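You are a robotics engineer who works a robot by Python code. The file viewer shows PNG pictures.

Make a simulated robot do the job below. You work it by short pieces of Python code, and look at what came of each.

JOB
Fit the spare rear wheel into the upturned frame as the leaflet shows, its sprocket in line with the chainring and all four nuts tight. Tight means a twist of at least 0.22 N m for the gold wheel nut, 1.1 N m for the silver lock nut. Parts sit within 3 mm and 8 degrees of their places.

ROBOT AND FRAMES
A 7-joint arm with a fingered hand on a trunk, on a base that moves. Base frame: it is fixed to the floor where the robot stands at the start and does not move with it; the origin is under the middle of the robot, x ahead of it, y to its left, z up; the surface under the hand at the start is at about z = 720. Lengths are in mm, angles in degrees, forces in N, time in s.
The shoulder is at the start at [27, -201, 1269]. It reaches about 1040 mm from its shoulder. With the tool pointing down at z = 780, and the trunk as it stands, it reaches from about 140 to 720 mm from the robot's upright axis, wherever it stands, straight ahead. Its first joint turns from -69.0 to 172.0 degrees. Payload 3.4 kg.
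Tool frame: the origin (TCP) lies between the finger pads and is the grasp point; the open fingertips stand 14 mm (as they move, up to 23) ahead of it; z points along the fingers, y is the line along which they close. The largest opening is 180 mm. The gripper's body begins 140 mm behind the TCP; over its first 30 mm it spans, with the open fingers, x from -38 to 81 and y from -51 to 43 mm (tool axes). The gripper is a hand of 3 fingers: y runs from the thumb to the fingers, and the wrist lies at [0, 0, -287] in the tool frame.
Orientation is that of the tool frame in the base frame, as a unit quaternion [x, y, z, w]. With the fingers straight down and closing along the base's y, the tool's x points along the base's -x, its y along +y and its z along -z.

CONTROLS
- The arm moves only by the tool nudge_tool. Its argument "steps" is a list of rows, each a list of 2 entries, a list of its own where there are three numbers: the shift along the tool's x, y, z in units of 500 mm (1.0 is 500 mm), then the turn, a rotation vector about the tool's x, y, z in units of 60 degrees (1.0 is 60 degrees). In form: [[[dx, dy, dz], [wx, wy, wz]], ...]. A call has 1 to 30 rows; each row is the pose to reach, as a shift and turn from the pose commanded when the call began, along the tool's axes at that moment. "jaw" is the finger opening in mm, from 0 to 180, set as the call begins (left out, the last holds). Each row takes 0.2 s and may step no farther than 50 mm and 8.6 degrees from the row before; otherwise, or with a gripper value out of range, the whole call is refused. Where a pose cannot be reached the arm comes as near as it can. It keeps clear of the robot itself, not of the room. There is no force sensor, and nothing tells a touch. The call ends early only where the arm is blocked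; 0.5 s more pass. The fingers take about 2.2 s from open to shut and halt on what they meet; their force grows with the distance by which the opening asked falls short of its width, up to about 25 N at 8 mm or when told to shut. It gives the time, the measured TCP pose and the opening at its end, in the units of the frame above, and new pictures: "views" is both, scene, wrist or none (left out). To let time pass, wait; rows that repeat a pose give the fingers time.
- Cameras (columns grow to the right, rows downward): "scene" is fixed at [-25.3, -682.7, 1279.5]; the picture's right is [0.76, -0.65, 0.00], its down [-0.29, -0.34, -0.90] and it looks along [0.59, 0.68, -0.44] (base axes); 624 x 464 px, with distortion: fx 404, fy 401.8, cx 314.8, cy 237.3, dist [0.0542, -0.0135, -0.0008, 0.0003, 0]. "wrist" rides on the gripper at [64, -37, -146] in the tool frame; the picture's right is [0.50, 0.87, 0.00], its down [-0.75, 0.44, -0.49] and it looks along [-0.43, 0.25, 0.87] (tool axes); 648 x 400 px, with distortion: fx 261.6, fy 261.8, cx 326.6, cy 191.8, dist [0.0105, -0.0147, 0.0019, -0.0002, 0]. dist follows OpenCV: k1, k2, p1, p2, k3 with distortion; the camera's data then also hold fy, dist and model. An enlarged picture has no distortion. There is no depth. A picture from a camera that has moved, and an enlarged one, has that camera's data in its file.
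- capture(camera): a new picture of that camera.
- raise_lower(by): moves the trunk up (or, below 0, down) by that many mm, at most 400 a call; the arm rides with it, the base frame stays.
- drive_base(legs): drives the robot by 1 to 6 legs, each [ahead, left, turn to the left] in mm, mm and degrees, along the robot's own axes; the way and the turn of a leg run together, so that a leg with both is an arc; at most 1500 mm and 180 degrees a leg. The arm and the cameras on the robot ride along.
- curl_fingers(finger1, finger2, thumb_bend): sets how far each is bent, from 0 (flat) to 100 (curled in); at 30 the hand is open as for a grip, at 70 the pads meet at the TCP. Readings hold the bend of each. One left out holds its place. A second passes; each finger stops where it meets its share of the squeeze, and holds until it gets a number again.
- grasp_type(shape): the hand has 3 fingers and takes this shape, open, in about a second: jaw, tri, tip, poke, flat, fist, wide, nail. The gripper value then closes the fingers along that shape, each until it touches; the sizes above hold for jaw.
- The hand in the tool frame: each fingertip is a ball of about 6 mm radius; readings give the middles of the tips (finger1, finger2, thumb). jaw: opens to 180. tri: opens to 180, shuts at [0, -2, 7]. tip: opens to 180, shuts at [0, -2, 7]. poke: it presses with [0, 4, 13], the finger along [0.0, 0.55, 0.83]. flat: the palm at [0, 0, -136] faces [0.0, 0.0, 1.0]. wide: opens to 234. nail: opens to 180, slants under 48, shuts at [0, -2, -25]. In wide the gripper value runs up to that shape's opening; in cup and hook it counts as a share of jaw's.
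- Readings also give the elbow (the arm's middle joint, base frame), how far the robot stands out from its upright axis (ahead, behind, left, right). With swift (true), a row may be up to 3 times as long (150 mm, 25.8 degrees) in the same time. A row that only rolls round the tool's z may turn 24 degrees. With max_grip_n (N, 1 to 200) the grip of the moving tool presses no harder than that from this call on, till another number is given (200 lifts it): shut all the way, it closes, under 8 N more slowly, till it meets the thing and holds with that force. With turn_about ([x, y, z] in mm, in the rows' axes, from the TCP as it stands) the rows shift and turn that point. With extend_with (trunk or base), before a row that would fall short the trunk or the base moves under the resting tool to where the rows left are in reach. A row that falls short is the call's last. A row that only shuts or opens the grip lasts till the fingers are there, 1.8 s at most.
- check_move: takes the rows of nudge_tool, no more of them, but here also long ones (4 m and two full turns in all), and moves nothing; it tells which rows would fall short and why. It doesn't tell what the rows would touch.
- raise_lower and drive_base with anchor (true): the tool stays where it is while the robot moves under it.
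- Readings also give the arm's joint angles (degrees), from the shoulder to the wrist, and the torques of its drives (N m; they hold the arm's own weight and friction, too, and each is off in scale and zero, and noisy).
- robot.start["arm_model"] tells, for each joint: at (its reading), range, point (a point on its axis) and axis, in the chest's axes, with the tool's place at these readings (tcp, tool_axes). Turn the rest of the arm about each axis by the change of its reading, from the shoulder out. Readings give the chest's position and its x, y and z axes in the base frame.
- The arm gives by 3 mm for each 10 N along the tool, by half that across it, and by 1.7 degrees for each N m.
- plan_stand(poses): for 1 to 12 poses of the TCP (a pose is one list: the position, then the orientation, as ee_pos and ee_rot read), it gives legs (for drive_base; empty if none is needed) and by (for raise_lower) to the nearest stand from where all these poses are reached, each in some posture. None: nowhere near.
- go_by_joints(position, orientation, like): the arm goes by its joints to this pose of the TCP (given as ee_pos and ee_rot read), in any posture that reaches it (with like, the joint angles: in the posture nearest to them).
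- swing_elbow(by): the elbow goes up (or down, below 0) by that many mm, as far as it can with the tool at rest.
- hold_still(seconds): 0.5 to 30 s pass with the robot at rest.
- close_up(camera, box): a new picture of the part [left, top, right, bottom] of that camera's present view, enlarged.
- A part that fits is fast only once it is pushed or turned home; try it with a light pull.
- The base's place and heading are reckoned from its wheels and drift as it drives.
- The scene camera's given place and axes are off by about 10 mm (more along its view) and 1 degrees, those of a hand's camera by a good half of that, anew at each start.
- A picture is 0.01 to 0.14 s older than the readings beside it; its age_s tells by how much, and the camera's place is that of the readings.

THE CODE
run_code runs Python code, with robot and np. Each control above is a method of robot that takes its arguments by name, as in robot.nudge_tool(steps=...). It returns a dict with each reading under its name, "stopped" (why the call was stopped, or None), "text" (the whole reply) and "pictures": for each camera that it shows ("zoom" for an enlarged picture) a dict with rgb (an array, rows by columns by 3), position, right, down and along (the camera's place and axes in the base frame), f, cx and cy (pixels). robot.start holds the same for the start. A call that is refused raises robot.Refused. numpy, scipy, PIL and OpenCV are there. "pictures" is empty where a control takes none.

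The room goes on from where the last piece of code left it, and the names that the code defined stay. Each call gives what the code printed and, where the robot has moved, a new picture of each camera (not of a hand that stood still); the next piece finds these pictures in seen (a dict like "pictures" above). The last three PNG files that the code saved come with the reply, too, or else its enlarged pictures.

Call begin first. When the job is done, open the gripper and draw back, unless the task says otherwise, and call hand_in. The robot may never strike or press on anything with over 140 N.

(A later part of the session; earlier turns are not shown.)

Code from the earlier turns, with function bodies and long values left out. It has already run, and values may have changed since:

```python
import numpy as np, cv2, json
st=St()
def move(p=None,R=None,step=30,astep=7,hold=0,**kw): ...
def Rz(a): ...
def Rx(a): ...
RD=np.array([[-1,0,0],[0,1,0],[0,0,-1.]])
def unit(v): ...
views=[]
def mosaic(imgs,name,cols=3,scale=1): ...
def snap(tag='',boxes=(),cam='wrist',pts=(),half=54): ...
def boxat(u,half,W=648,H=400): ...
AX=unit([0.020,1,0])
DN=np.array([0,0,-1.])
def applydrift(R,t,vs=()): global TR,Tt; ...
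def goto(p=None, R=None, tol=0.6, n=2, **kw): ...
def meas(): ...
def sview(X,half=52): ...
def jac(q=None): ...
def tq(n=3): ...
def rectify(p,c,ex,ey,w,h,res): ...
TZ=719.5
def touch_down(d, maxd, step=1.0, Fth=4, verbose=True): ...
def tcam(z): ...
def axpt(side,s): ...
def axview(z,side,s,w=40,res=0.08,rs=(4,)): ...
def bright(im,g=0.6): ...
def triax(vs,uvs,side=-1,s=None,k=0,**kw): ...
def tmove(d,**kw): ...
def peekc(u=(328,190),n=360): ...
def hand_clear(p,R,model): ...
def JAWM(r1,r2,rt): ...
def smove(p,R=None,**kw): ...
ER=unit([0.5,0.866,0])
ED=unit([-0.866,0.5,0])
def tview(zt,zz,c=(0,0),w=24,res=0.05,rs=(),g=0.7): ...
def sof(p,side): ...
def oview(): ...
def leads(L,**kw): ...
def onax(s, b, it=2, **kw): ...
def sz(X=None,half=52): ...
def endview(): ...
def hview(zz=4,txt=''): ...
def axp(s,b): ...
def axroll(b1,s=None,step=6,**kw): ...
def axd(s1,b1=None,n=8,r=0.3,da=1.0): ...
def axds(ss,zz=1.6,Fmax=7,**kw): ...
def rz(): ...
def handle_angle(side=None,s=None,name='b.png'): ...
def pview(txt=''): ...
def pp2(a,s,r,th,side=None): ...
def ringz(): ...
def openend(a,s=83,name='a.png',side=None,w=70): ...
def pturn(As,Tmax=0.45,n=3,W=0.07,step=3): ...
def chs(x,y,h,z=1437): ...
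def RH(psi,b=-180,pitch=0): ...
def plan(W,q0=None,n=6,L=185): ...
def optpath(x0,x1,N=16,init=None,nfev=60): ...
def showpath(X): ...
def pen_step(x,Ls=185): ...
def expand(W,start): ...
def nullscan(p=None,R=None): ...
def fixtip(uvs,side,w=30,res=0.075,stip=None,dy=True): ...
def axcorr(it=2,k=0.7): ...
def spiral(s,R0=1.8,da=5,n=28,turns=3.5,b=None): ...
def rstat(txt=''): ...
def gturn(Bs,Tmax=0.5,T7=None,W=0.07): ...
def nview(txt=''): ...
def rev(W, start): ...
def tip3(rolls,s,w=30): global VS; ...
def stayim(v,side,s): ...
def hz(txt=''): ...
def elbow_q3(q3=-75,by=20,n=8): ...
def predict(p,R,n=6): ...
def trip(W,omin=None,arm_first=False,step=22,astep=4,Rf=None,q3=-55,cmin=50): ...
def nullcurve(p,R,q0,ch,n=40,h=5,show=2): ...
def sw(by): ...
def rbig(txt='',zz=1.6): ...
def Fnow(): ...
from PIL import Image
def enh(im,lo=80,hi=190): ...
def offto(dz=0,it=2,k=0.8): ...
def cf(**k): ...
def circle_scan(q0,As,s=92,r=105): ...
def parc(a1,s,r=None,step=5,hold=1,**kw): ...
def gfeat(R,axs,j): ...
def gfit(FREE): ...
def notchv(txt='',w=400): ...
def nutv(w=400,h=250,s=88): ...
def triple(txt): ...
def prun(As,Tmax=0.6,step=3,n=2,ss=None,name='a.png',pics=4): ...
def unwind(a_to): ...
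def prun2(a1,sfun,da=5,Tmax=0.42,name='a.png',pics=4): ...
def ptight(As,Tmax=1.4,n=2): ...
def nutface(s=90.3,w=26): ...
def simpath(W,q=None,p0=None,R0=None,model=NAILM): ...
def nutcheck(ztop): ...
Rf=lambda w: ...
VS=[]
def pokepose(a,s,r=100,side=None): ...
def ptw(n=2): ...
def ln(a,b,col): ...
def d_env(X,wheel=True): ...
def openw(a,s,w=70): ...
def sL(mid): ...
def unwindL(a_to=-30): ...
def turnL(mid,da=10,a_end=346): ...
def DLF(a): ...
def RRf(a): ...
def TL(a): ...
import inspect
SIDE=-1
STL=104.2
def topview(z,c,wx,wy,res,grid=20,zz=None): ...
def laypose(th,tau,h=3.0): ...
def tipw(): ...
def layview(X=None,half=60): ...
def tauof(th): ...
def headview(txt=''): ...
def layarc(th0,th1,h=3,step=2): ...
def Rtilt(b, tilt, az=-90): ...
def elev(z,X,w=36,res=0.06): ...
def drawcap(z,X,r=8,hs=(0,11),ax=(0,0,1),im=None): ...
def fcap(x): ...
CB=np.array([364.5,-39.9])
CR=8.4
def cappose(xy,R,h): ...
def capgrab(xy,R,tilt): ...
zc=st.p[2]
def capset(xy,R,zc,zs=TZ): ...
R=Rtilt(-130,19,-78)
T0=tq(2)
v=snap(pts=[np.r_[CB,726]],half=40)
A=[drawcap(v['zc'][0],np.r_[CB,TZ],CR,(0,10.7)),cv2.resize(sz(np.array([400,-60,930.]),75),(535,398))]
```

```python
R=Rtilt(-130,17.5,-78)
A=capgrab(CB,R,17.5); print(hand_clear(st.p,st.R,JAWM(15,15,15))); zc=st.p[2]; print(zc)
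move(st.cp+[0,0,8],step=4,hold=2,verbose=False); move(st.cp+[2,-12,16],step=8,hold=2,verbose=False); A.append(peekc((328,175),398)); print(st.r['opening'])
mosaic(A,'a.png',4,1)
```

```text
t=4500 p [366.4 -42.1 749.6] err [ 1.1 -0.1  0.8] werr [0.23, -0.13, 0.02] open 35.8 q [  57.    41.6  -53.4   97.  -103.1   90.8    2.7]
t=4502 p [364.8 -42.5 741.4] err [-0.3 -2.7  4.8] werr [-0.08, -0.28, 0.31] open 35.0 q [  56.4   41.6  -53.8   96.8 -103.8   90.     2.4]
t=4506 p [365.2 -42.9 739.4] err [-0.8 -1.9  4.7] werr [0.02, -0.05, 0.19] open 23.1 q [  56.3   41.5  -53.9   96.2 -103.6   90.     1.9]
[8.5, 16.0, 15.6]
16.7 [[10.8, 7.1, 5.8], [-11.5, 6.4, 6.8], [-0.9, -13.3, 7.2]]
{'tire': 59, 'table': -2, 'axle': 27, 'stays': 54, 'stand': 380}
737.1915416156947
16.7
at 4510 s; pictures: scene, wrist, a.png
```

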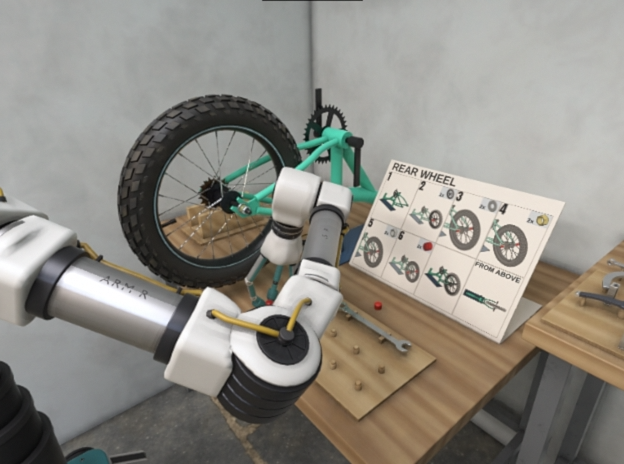

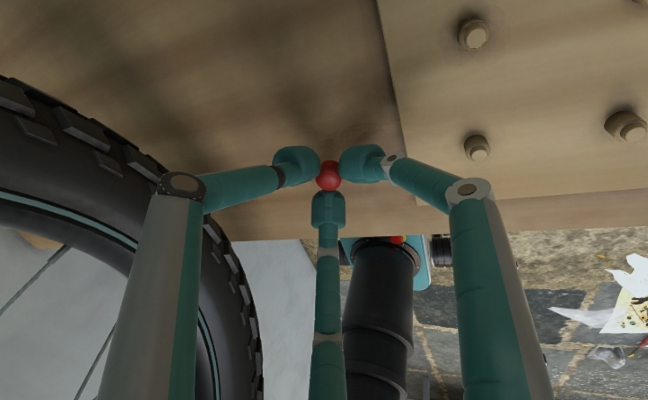

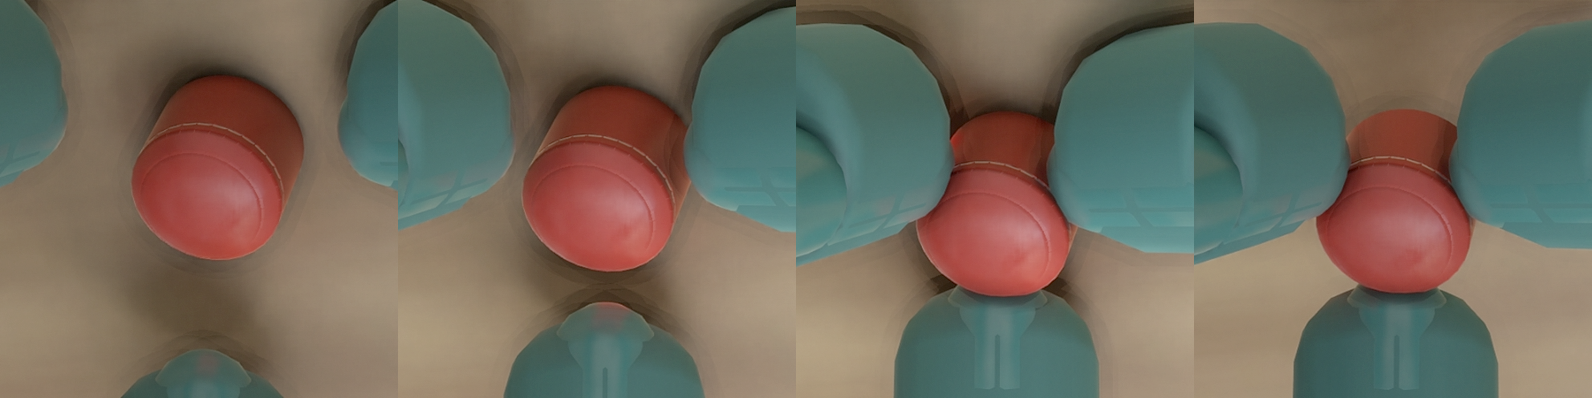

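```python
smove([400,-100,785],R,step=12,verbose=False); smove([563,-290,785],R,step=18,verbose=False)
goto([563,-292,748],R,step=8); goto([563,-292,739.5],R,step=3,n=1); a=peekc((328,175),398)
tmove([0,0,0],jaw=22,hold=4,verbose=False); move(st.cp+[0,0,5],hold=1,verbose=False); tmove([0,0,0],jaw=32,hold=3,verbose=False)
move(st.cp+[0,0,25],step=8,hold=2,verbose=False)
Rv=Rz(150)@RD
q=simpath([([563,-290,775],Rv),([563,-290,734],Rv)],model=JAWM(22,22,22))
smove([563,-290,772],Rv,verbose=False,hold=2)
v=snap(pts=[[563,-290,726]],half=40)
mosaic([a,drawcap(v['zc'][0],[563,-290,TZ],CR,(0,10.7))[:,125:523]],'a.png',2,1)
```

```text
clear 73 (4, 'frame') elbow [ 140. -403.  988.]
  clear 21 (4, 'leaf') elbow [ 222. -338. 1066.]
t=4519 p [ 561.1 -292.3  749.1] err [ 0.3 -0.4  0.3] werr [-0.24, -0.07, 0.24] open 14.3 q [  77.3   32.9  -53.9   27.7 -103.9   93.2  -51.8]
t=4520 p [ 564.1 -293.3  739.5] err [ 0.6 -1.6  0.8] werr [-0.04, 0.11, 0.11] open 16.1 q [  77.3   31.9  -54.    25.3 -104.1   92.3  -53.1]
[ 563 -290  775] [  79.   37.  -62.   48. -112.   93.  -55.] e0.0 20 (4, 'leaf') {'tire': 272, 'table': 30, 'axle': 272, 'stays': 230, 'stand': 595}
[ 563 -290  734] [  76.   36.  -62.   45. -113.   89.  -56.] e0.0 32 (4, 'leaf') {'tire': 270, 'table': 0, 'axle': 263, 'stays': 226, 'stand': 589}
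  clear 34 (4, 'leaf') elbow [ 211. -357. 1058.]
at 4527 s; pictures: scene, wrist, a.png
```

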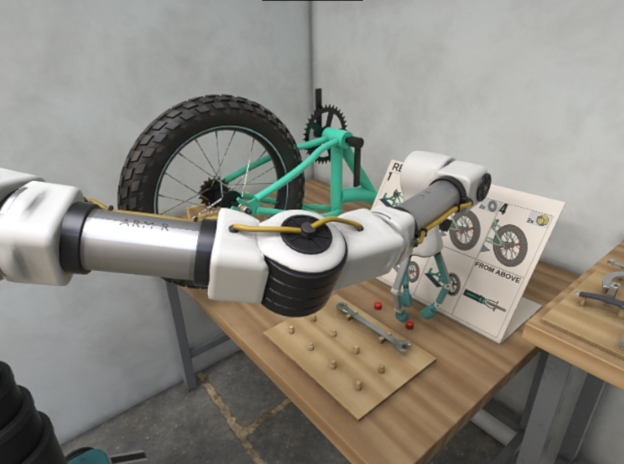

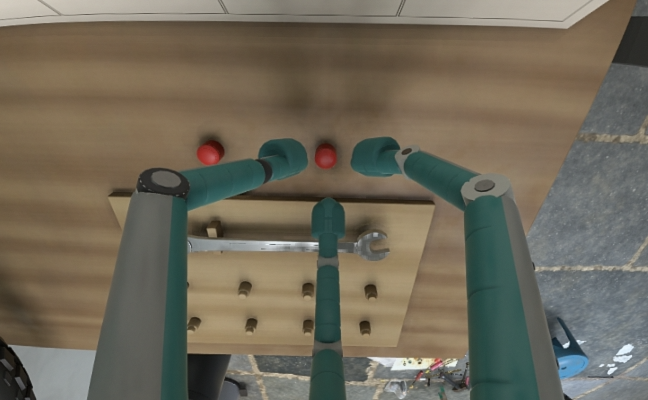

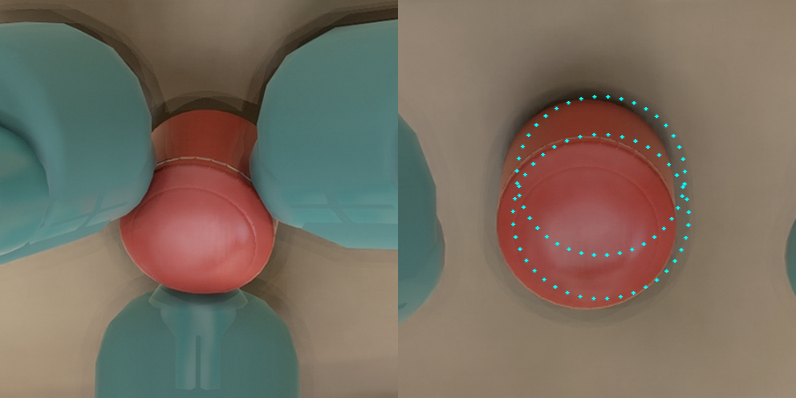

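```python
def capview(txt='',zf=13.5,c=(0,0),w=34,res=0.06,half=40):
    # plane of the cap's open face, as the wrist camera sees it (ER right, ED down); circles: front rim and seam of a centred cap
    z=tcam(robot.close_up(camera='wrist',box=[int(round(x)) for x in boxat((329,172),half)])['pictures']['zoom'])
    C=ER*(0.85+c[0])+ED*c[1]
    zz=dict(z); zz['rgb']=drawcap(z,C+[0,0,zf-2],CR,(0,10.7),ax=(0,0,-1))
    im=tview(zz,zf-2,(0.85,0),w,res,g=1.0); cv2.putText(im,txt,(5,20),0,0.6,(255,255,0),2); return im
def vpick(xy,R):
    goto(np.r_[xy,TZ+30],R,step=8); goto(np.r_[xy,TZ+17],R,step=4); A=[capview('17',17)]
    tmove([0,0,0],jaw=24,hold=3,verbose=False)
    goto(np.r_[xy,TZ+14.3],R,step=4); A.append(capview('14.3',14.3)); print(meas()[0])
    tmove([0,0,0],jaw=0,max_grip_n=5,hold=8,verbose=False); A.append(capview('shut',14.3)); print(st.r['opening'],st.r['fingertips'])
    move(st.cp+[0,0,24],step=6,hold=2,verbose=False); tmove([0,0,0],jaw=0,max_grip_n=8,hold=3,verbose=False); A.append(capview('up',14.3)); print(st.r['opening'],st.r['fingertips'])
    mosaic(A,'a.png',2,1)
vpick([562.7,-288.6],Rv)
Image.fromarray(sz(st.p-[0,0,8],39)).save('b.png')
```

```text
t=4529 p [ 563.6 -289.8  749. ] err [ 2.  -2.4  0.1] werr [-0.33, 0.09, 0.1] open 33.3 q [  76.8   36.5  -60.6   48.4 -113.7   91.3  -54.7]
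t=4531 p [ 563.  -287.8  736.1] err [ 1.2 -0.4  0.6] werr [-0.33, 0.09, 0.1] open 33.3 q [  76.    36.   -60.8   47.5 -113.9   90.1  -55. ]
t=4534 p [ 562.8 -288.8  736.6] err [2.1 0.7 6.6] werr [-0.25, -0.05, 0.1] open 25.7 q [  75.8   36.   -60.9   47.4 -113.9   89.7  -55.1]
[ 562.7 -287.7  735.5]
14.3 [[10.3, 6.4, 6.8], [-9.5, 6.0, 7.3], [-0.3, -11.1, 6.7]]
14.2 [[10.4, 7.0, 7.0], [-9.5, 6.0, 7.3], [-0.4, -10.6, 7.0]]
at 4538 s; pictures: scene, wrist, a.png, b.png
```

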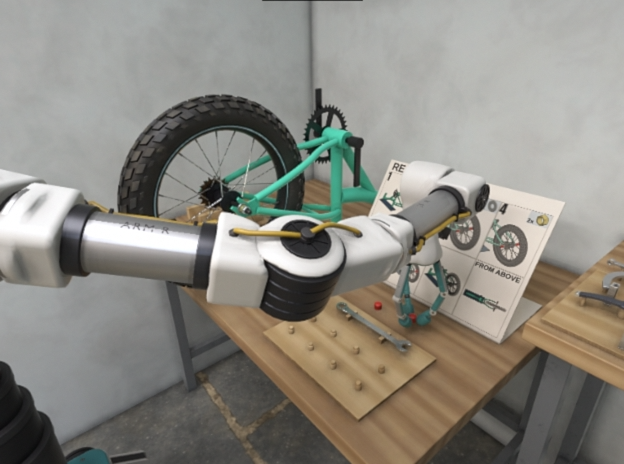

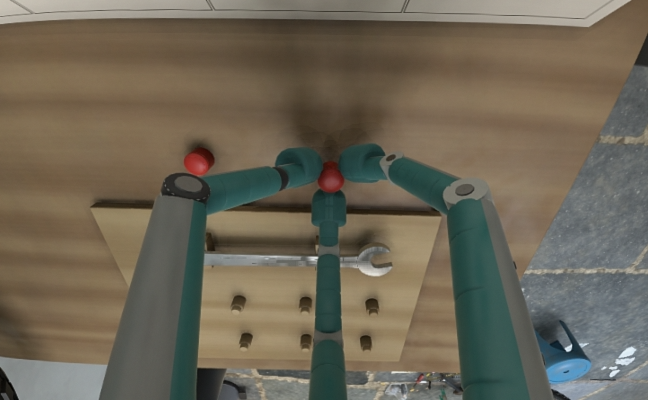

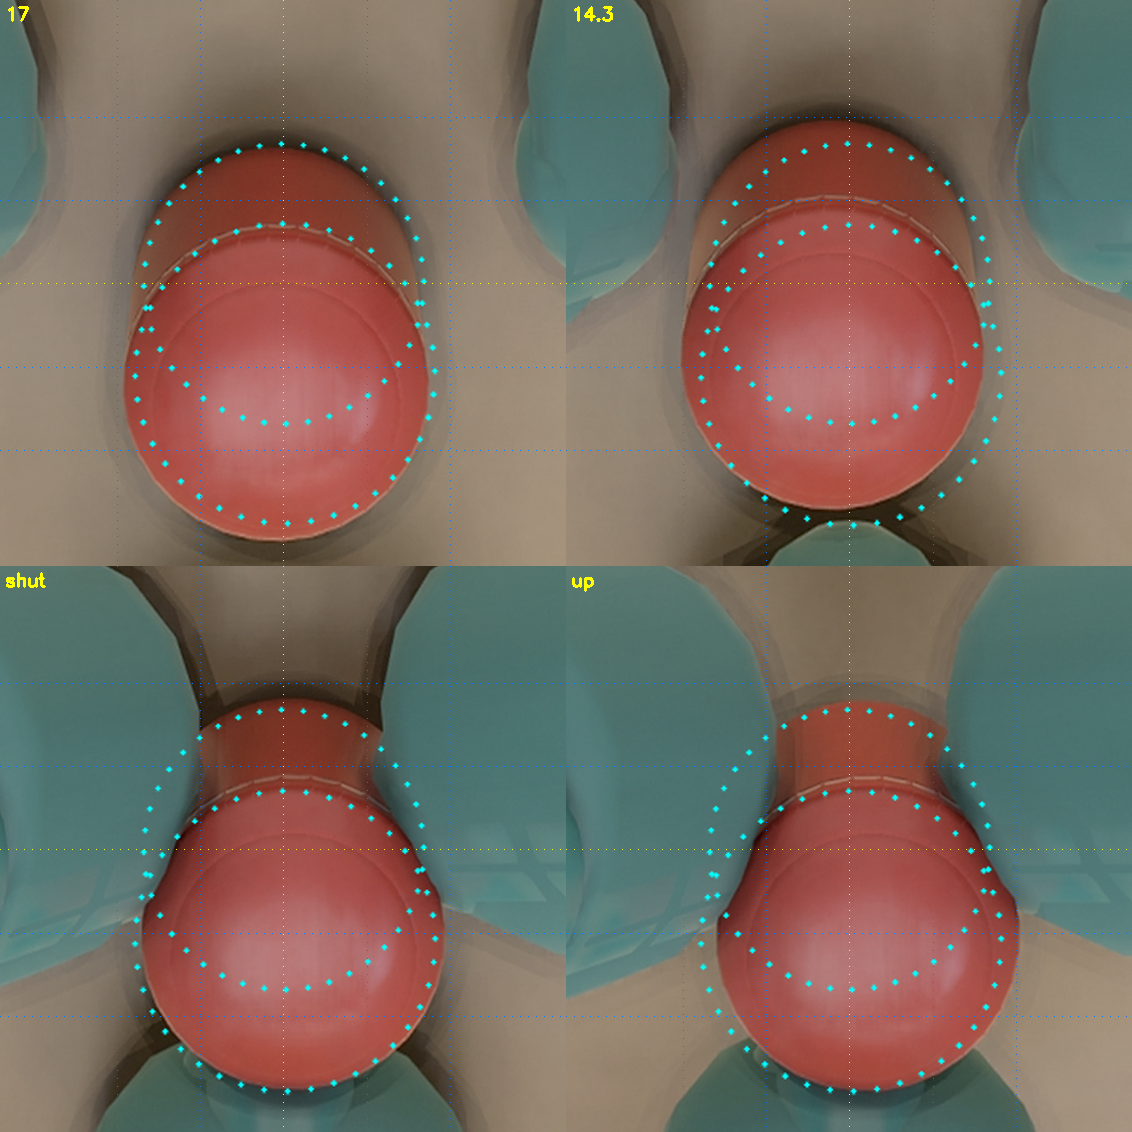

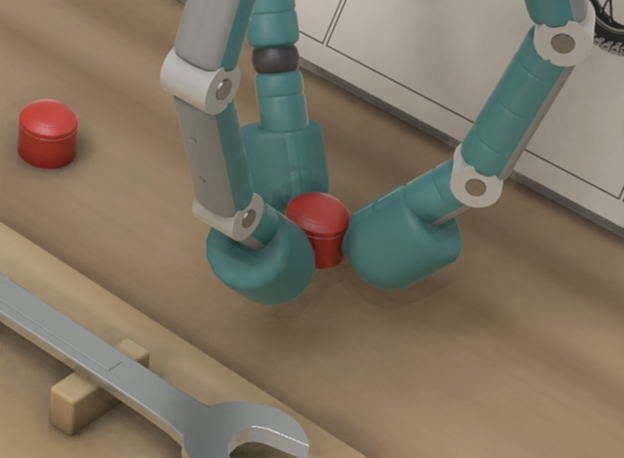

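```python
smove([520,-280,830],Rv,verbose=False)
smove([380,-220,900],Rx(35)@Rv,verbose=False); smove([355,-130,955],Rx(70)@Rv,verbose=False)
RC=np.zeros(3); st.off=np.array([0.5,0.3,-1.0]); print(SIDE,STL)
onax(150,-150)
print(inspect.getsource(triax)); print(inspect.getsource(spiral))
tip3([-210,-150,-90],142)
```

```text
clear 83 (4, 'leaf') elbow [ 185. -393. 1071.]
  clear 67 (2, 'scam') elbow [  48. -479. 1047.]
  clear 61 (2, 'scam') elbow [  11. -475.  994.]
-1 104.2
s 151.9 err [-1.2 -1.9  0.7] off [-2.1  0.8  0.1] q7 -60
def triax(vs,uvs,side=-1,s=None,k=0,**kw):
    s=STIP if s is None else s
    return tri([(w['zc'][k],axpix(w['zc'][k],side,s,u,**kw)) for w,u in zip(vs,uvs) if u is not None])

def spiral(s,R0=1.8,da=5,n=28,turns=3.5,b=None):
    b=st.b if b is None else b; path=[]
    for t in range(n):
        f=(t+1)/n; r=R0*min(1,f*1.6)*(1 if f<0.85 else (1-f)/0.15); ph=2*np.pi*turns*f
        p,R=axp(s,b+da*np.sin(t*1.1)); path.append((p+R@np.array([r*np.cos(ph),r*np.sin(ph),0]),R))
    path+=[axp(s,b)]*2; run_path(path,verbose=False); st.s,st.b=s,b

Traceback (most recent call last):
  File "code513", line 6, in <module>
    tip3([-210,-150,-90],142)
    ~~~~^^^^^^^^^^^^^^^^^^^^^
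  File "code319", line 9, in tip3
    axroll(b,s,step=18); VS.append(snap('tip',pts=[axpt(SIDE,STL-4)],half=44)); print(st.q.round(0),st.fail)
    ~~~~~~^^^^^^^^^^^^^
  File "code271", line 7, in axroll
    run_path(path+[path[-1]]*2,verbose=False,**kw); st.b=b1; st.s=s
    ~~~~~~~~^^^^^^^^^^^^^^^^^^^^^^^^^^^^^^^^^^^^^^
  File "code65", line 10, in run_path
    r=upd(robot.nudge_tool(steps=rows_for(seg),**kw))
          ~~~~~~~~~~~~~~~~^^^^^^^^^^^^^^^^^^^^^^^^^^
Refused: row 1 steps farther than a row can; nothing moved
at 4545 s; pictures: scene, wrist
```

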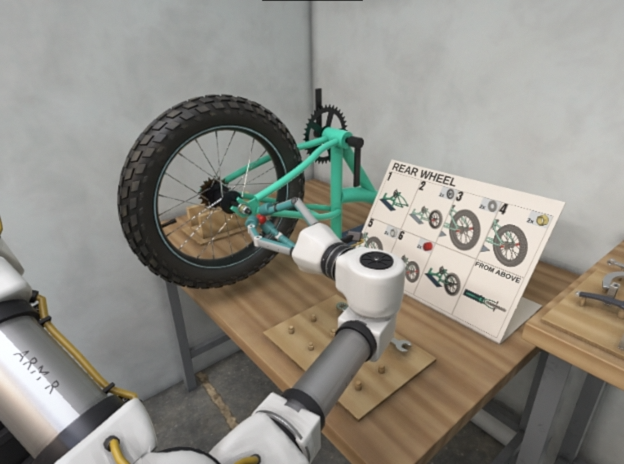

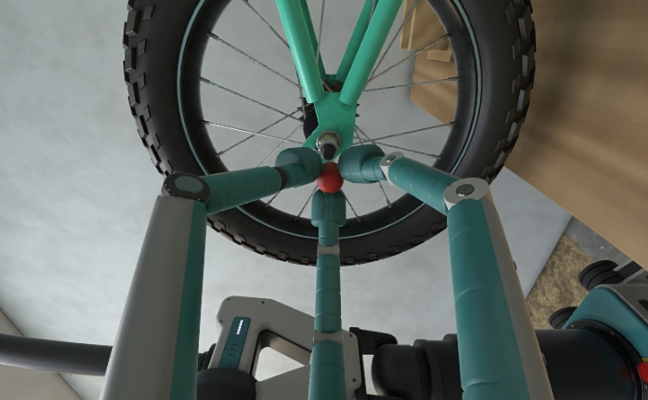

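```python
axroll(-150,146,step=6)
tip3([-220,-130,-40],146)
```

```text
[  22.   42.  -11.   94.  -48.   80. -120.] False
[ 27.  56. -30.  96. -32.  70. -42.] False
[ 39.  65. -51.  98. -18.  64.  36.] False
at 4551 s; pictures: scene, wrist, a.png
```

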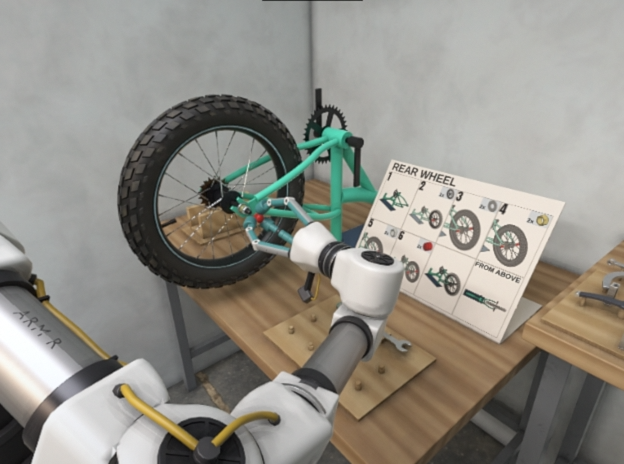

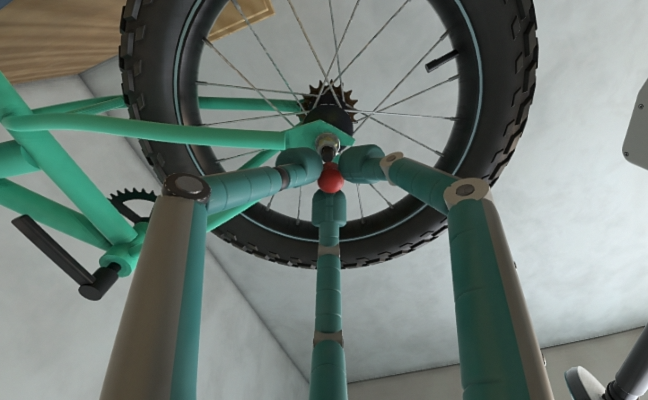

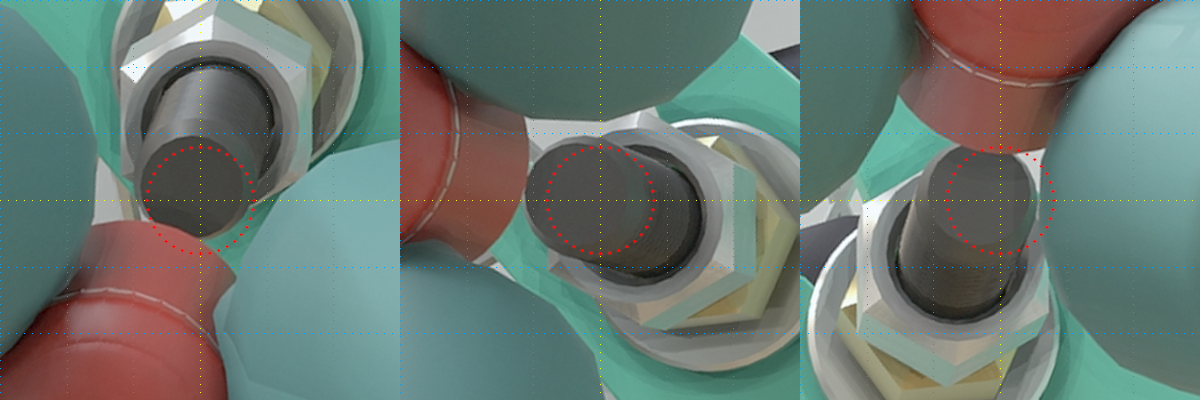

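```python
d=fixtip([(194,184),(174,192),(180,196)],SIDE,stip=STL+2)
applydrift(np.eye(3),d,VS)
mosaic([bright(axview(v['zc'][0],SIDE,STL+2,w=30,res=0.075),0.6) for v in VS],'b.png',3,1)
move(*axp(146,-40),verbose=False)
axroll(-130,146,step=18)
RC=ER*0.8
axroll(-130,140); 
def capoff(it=2,k=0.8):
    for i in range(it):
        p,R=meas()[:2]; e=p+R@(RC+[0,0,16])-axpt(SIDE,st.s-16)
        if np.linalg.norm(e)<0.45: break
        st.off=st.off-k*e; axroll(st.b,st.s)
    p,R=meas()[:2]; print('err',(p+R@(RC+[0,0,16])-axpt(SIDE,st.s-16)).round(1),'off',st.off.round(1))
capoff()
def capsz(half=39,s=108):
    im=sz(axpt(SIDE,s),half); return im
A=[capview('140',15.8,w=44,res=0.08,half=46),cv2.resize(capsz(),(740,550))]
Image.fromarray(np.hstack(A)).save('a.png')
```

```text
tip [352.3 -34.4 970.4] shift [ 1.3 -0.6 -0.7]
err [-0.8  0.8  1.5] off [-0.5  1.9 -0.6]
at 4555 s; pictures: scene, wrist, b.png, a.png
```

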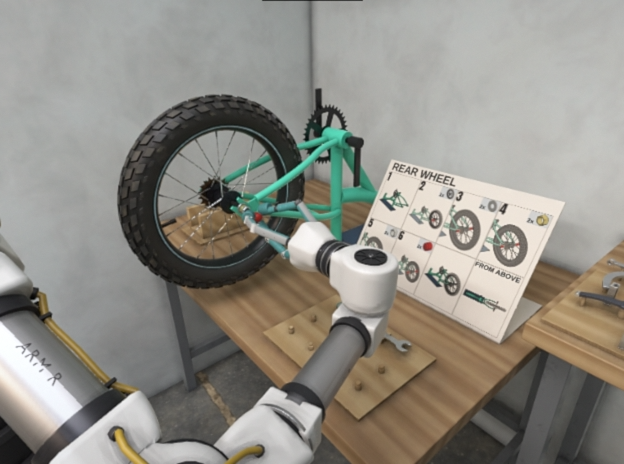

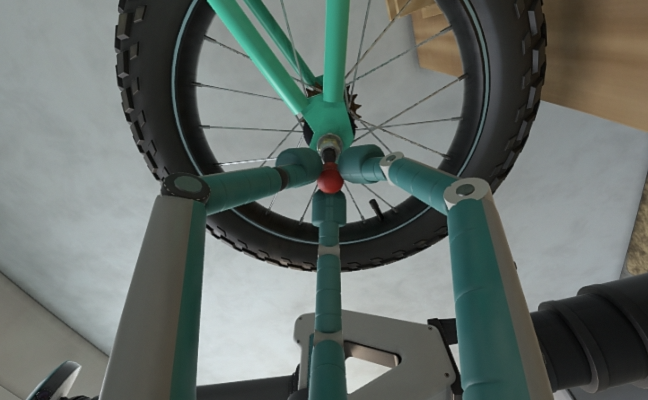

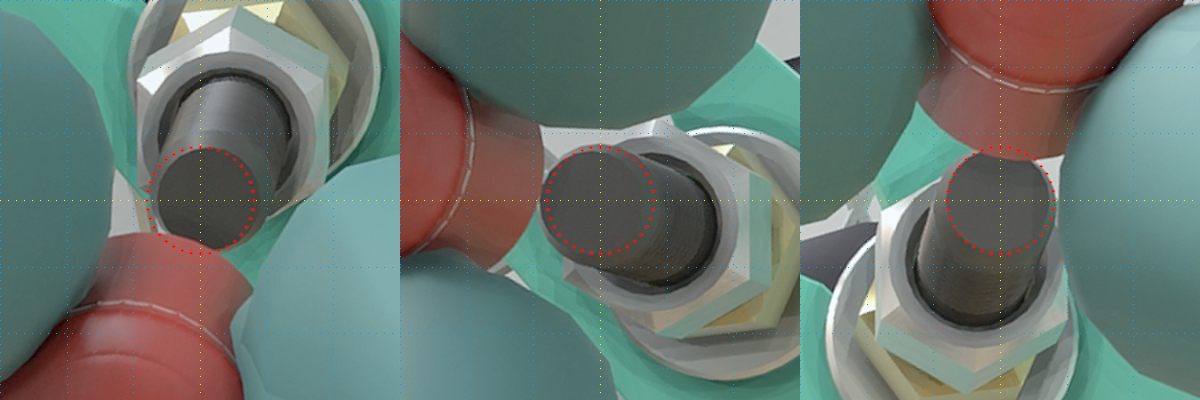

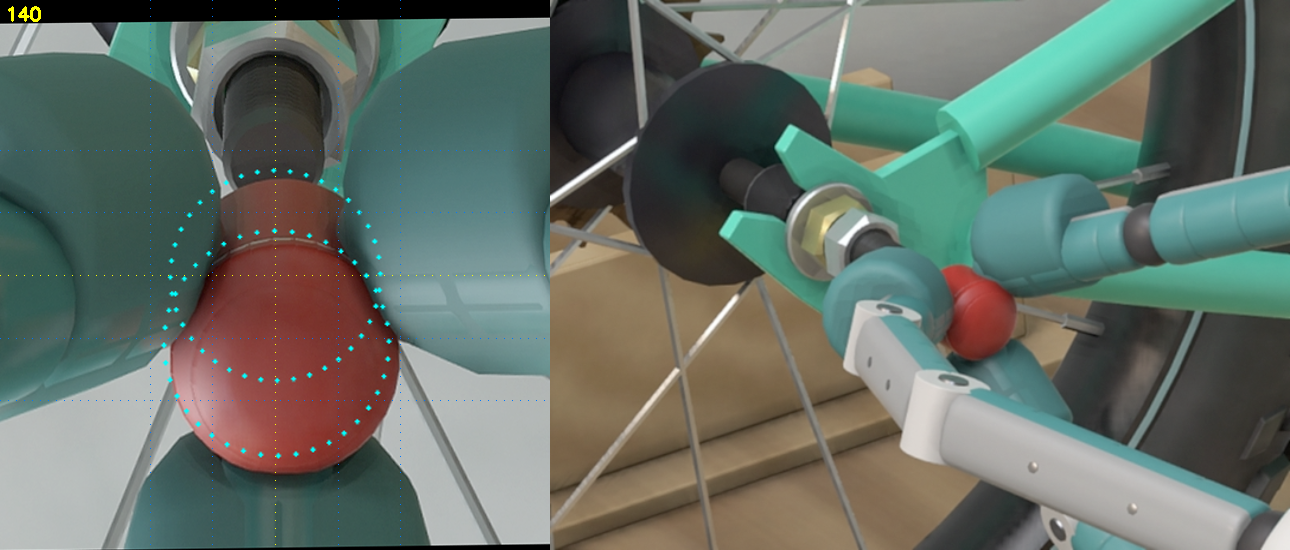

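```python
axroll(-190,140,step=15); axroll(-190,128,step=6); capoff()
def latview(z,s0=112,w=70,h=26,res=0.08,txt=''):
    C=axpt(SIDE,s0); e=unit(np.cross(AX,z['position']-C))
    im=bright(rectify(z,C,AX*SIDE,e,w,h,res),0.7).copy()
    for k in (-8.4,-4,0,4,8.4):
        i=int(round((k+h/2)/res)); im[i,::5]=(255,255,0) if k==0 else (0,255,255)
    for k in range(int(np.ceil((s0-w/2)/5)*5),int(s0+w/2),5):
        i=int(round((k-s0+w/2)/res)); im[:12,i]=(255,255,0); cv2.putText(im,str(k),(i+2,15),0,0.45,(255,255,0),1)
    cv2.putText(im,txt+' down=%s'%np.round(e,2),(5,im.shape[0]-8),0,0.5,(255,255,0),1); return im
def caplat(name='a.png',scene=True):
    v=snap('c',pts=[axpt(SIDE,112)],half=40); views.pop(); A=[latview(v['zc'][0],txt='wrist')]
    if scene: A.append(latview(sview(axpt(SIDE,108),39),txt='scene'))
    Image.fromarray(np.vstack(A)).save(name)
caplat()
```

```text
err [ 1.2  0.9 -0.4] off [ 0.7  2.4 -0.9]
at 4559 s; pictures: scene, wrist, a.png
```

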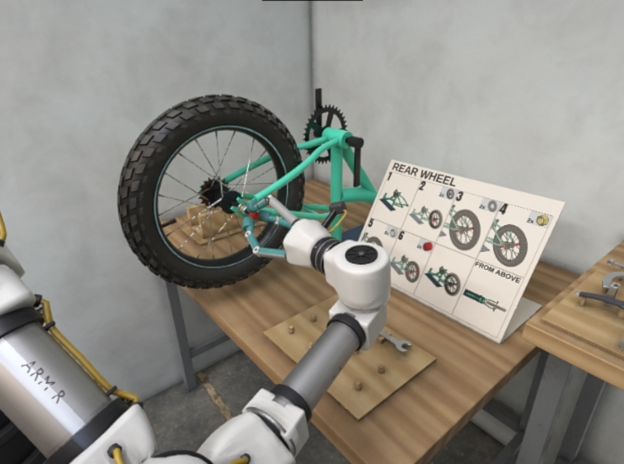

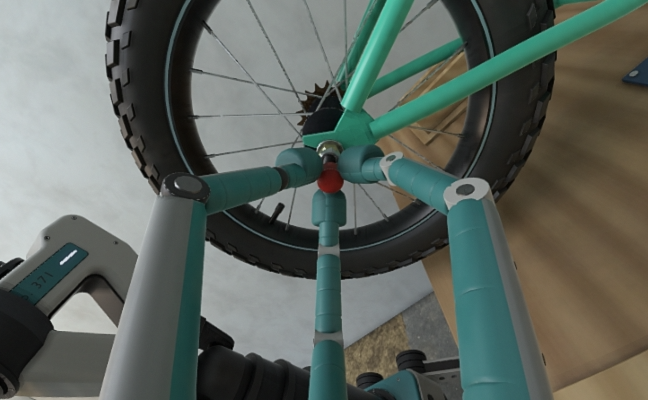

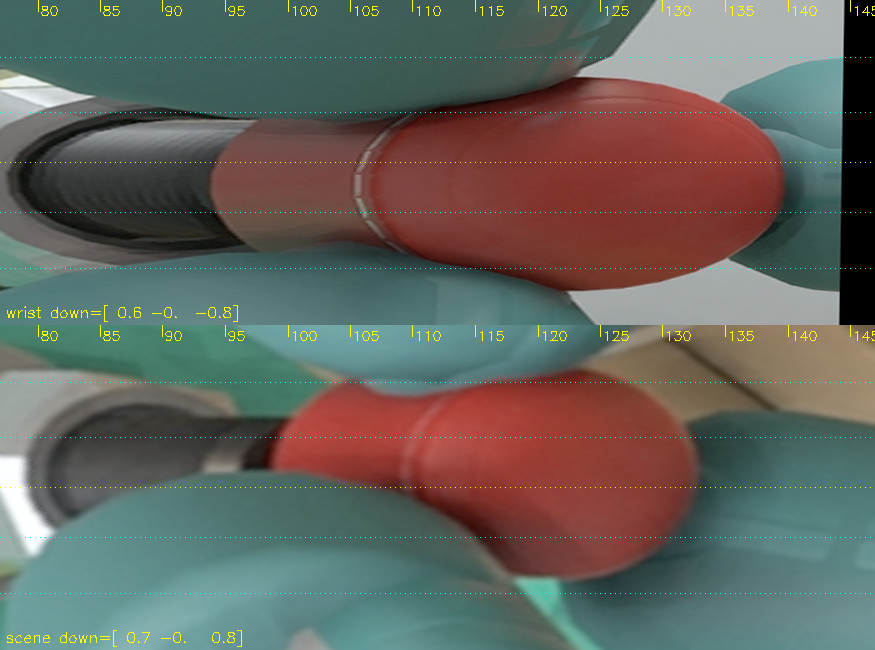

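```python
st.off=st.off+np.array([-0.5,0,-0.1])
axroll(st.b,122.5); TB=tq(3)
def capfeed(ss,Fmax=6,scene=True,r=0.4):
    A=[]; g=jac()[:3].T@st.cR[:,2]
    for s in ss:
        axd(s,r=r,da=1.5); T=tq(2); Fp=g[:6]@(T-TB)[:6]/(g[:6]@g[:6])
        v=snap('c',pts=[axpt(SIDE,104)],half=40); views.pop(); sm=sof(v['tp'],SIDE)
        im=latview(v['zc'][0],s0=104,w=64,h=24,res=0.1,txt='%.1f/%.1f F%.1f'%(sm,s,Fp))
        if scene: im=np.hstack([im,latview(sview(axpt(SIDE,104),39),s0=104,w=64,h=24,res=0.1)])
        A.append(im); print(s,round(sm,1),'F',round(Fp,1),st.r['opening'],st.r['fingertips'])
        if Fp>Fmax: break
    Image.fromarray(np.vstack(A[-5:])).save('a.png')
capfeed([121,119,117,115])
```

```text
121 119.3 F -0.2 13.6 [[10.7, 6.6, 5.6], [-8.8, 5.9, 6.2], [0.1, -12.2, 6.6]]
119 117.2 F 0.6 13.3 [[10.7, 6.6, 5.6], [-10.0, 6.3, 7.0], [-0.4, -12.1, 6.7]]
117 115.6 F 0.8 13.3 [[10.7, 6.4, 7.5], [-9.5, 5.6, 6.4], [0.2, -10.6, 7.0]]
115 113.6 F 0.2 13.1 [[10.9, 6.9, 7.4], [-9.9, 6.3, 7.2], [0.2, -10.6, 7.0]]
at 4571 s; pictures: scene, wrist, a.png
```

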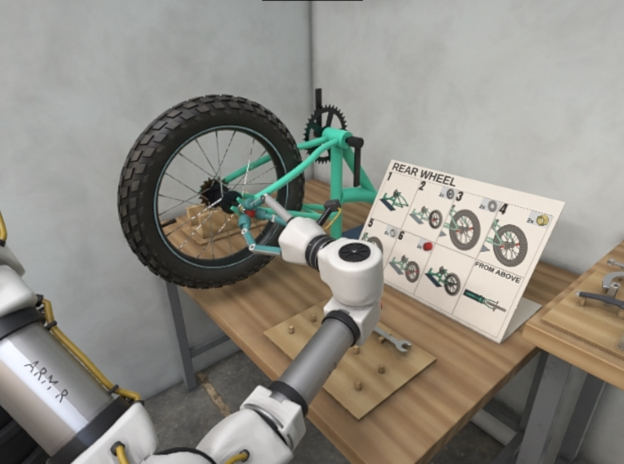

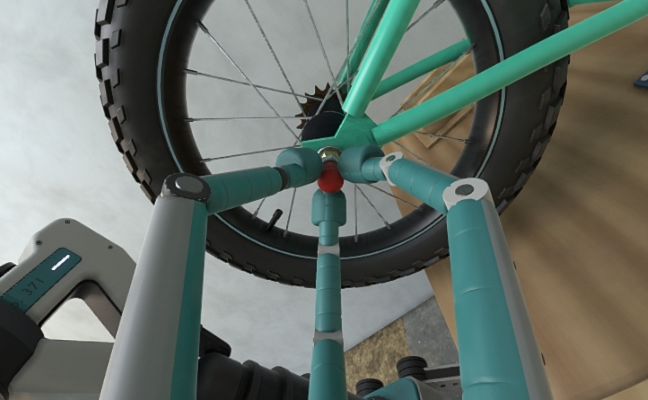

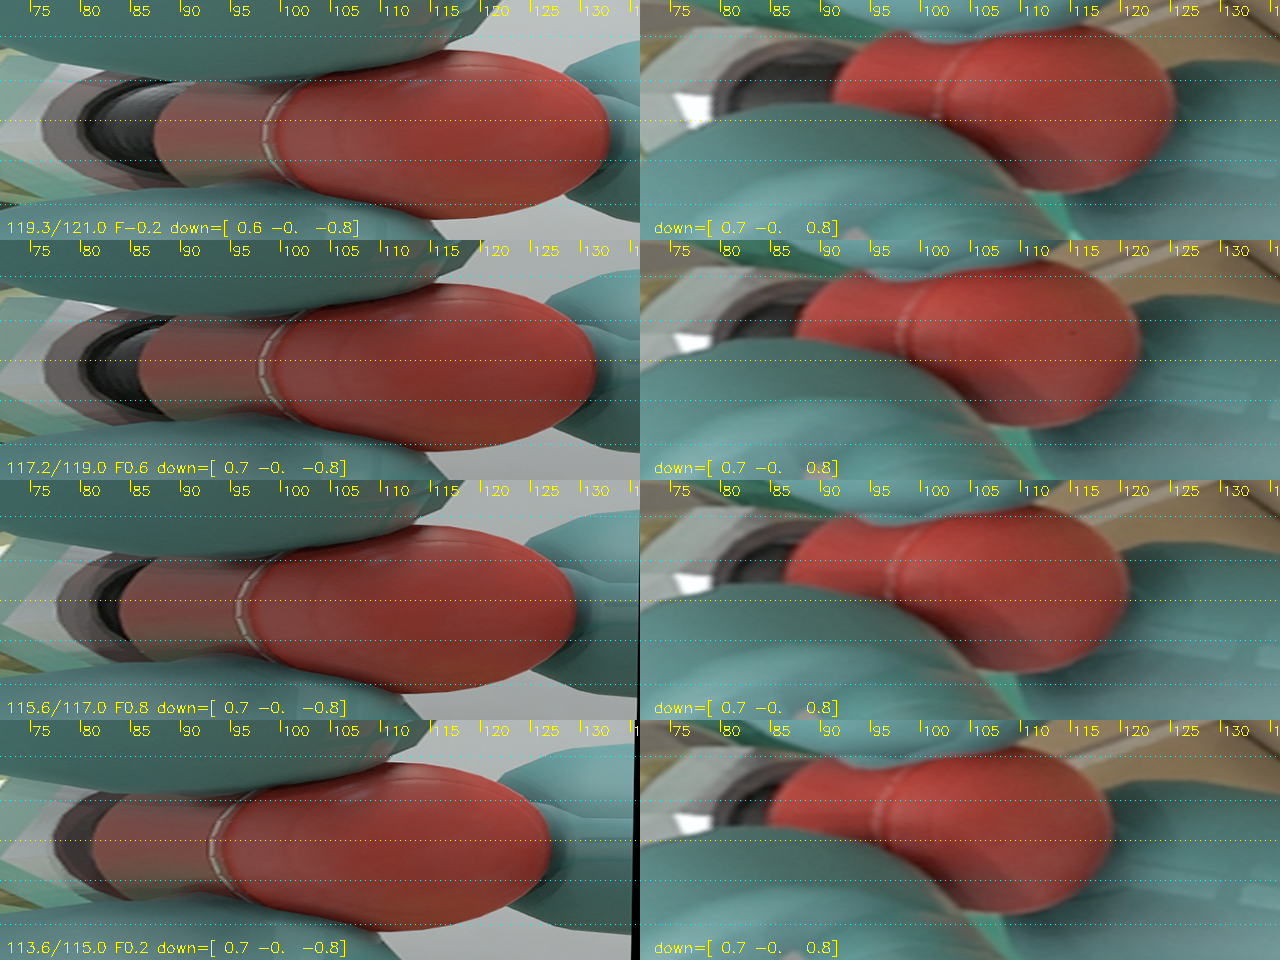

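```python
capfeed([113,111.5,110,108.5,107],Fmax=7,r=0.25)
```

```text
113 112.5 F -0.9 12.7 [[11.2, 6.2, 6.7], [-9.8, 6.6, 7.5], [0.1, -11.2, 6.9]]
111.5 110.6 F 0.2 12.7 [[11.2, 6.2, 6.7], [-8.5, 6.4, 6.5], [0.3, -11.2, 7.8]]
110 109.1 F 1.3 13.5 [[11.2, 6.2, 6.7], [-9.6, 6.1, 5.9], [0.3, -11.2, 7.8]]
108.5 107.8 F 2.4 13.4 [[11.2, 6.2, 6.7], [-9.6, 6.1, 5.9], [0.3, -11.2, 7.8]]
107 107.3 F 4.6 14.6 [[9.2, 5.8, 6.1], [-10.2, 6.7, 6.2], [-0.3, -11.1, 5.5]]
at 4585 s; pictures: scene, wrist, a.png
```

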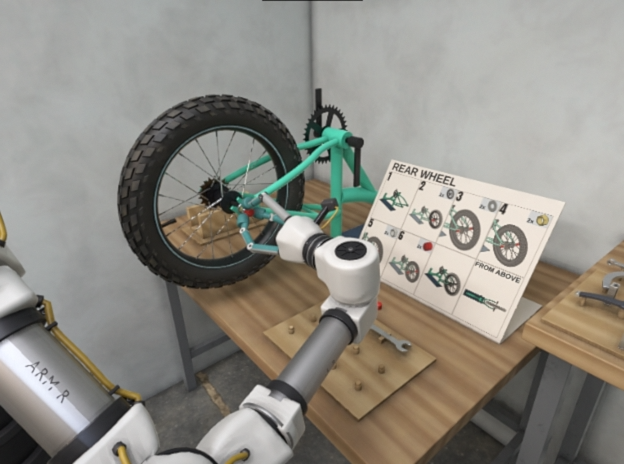

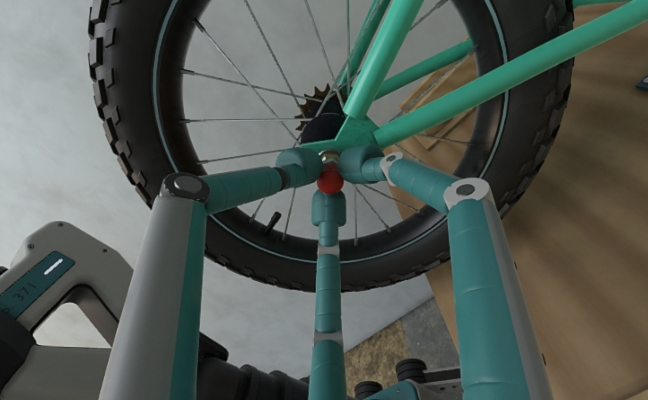

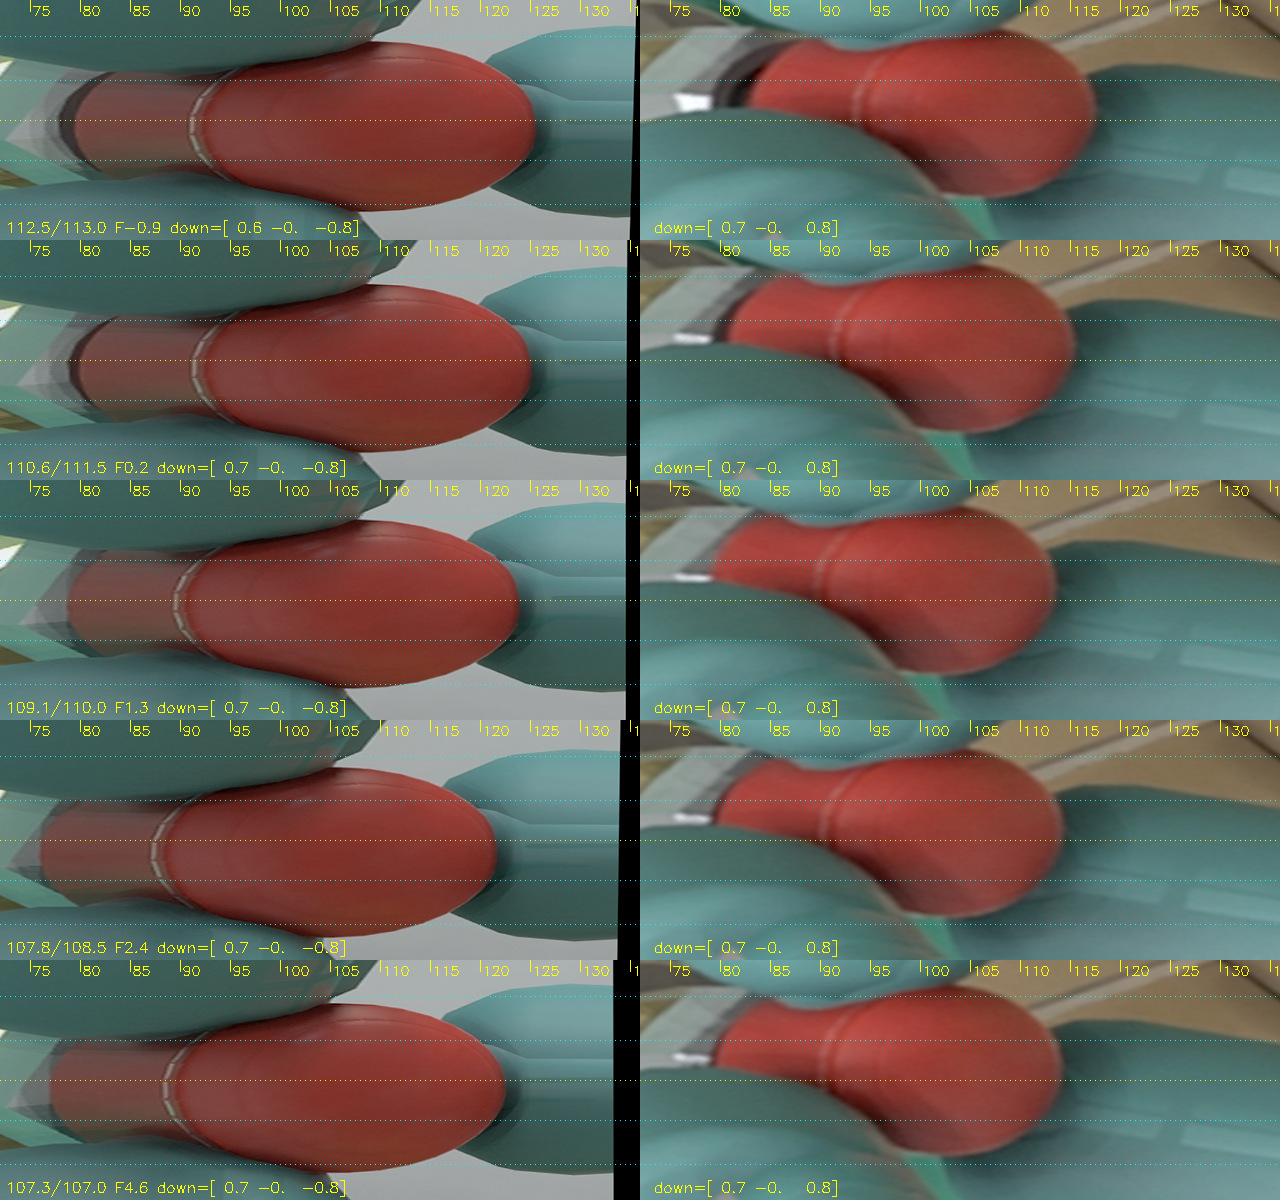

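```python
tmove([0,0,0],jaw=0,max_grip_n=12,hold=2,verbose=False)
capfeed([105.5,104,102.5],Fmax=14,r=0.15)
```

```text
105.5 107.2 F 7.9 15.2 [[9.2, 5.8, 6.1], [-8.9, 5.4, 6.4], [-0.3, -11.1, 5.5]]
104 107.2 F 8.4 14.9 [[11.3, 5.6, 6.3], [-8.9, 5.4, 6.4], [-0.3, -11.1, 5.5]]
102.5 105.7 F 10.8 15.9 [[11.3, 5.6, 6.3], [-9.1, 5.7, 6.3], [-0.3, -11.1, 5.5]]
at 4593 s; pictures: scene, wrist, a.png
```

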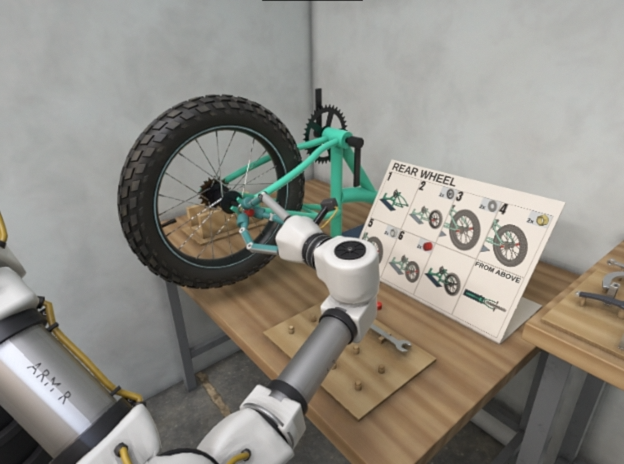

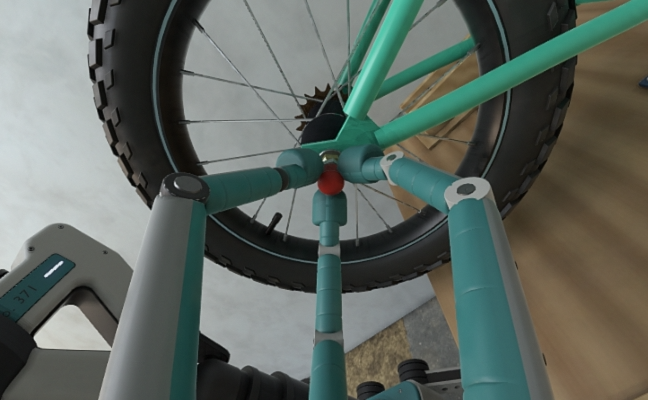

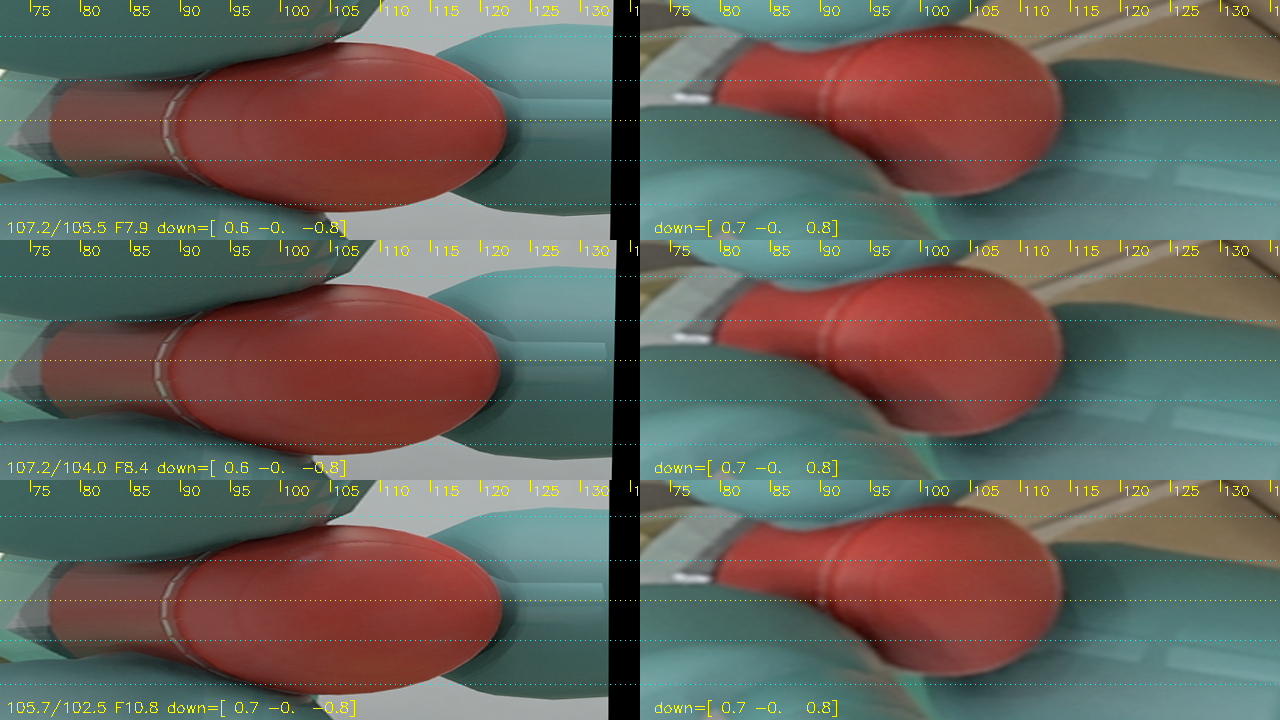

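```python
capfeed([106,107.5,109,110.5],Fmax=14,r=0.1)
```

```text
106 106.9 F 5.5 15.9 [[11.3, 5.6, 6.3], [-9.1, 5.7, 6.3], [-0.3, -11.1, 5.5]]
107.5 107.3 F 2.6 15.7 [[11.3, 5.6, 6.3], [-9.1, 5.7, 6.3], [-0.3, -11.1, 5.5]]
109 108.4 F 1.7 15.0 [[11.3, 5.6, 6.3], [-9.1, 5.7, 6.3], [-0.3, -11.1, 5.5]]
110.5 107.7 F -1.1 15.3 [[11.3, 5.6, 6.3], [-9.1, 5.7, 6.3], [-0.3, -11.1, 5.5]]
at 4605 s; pictures: scene, wrist, a.png
```

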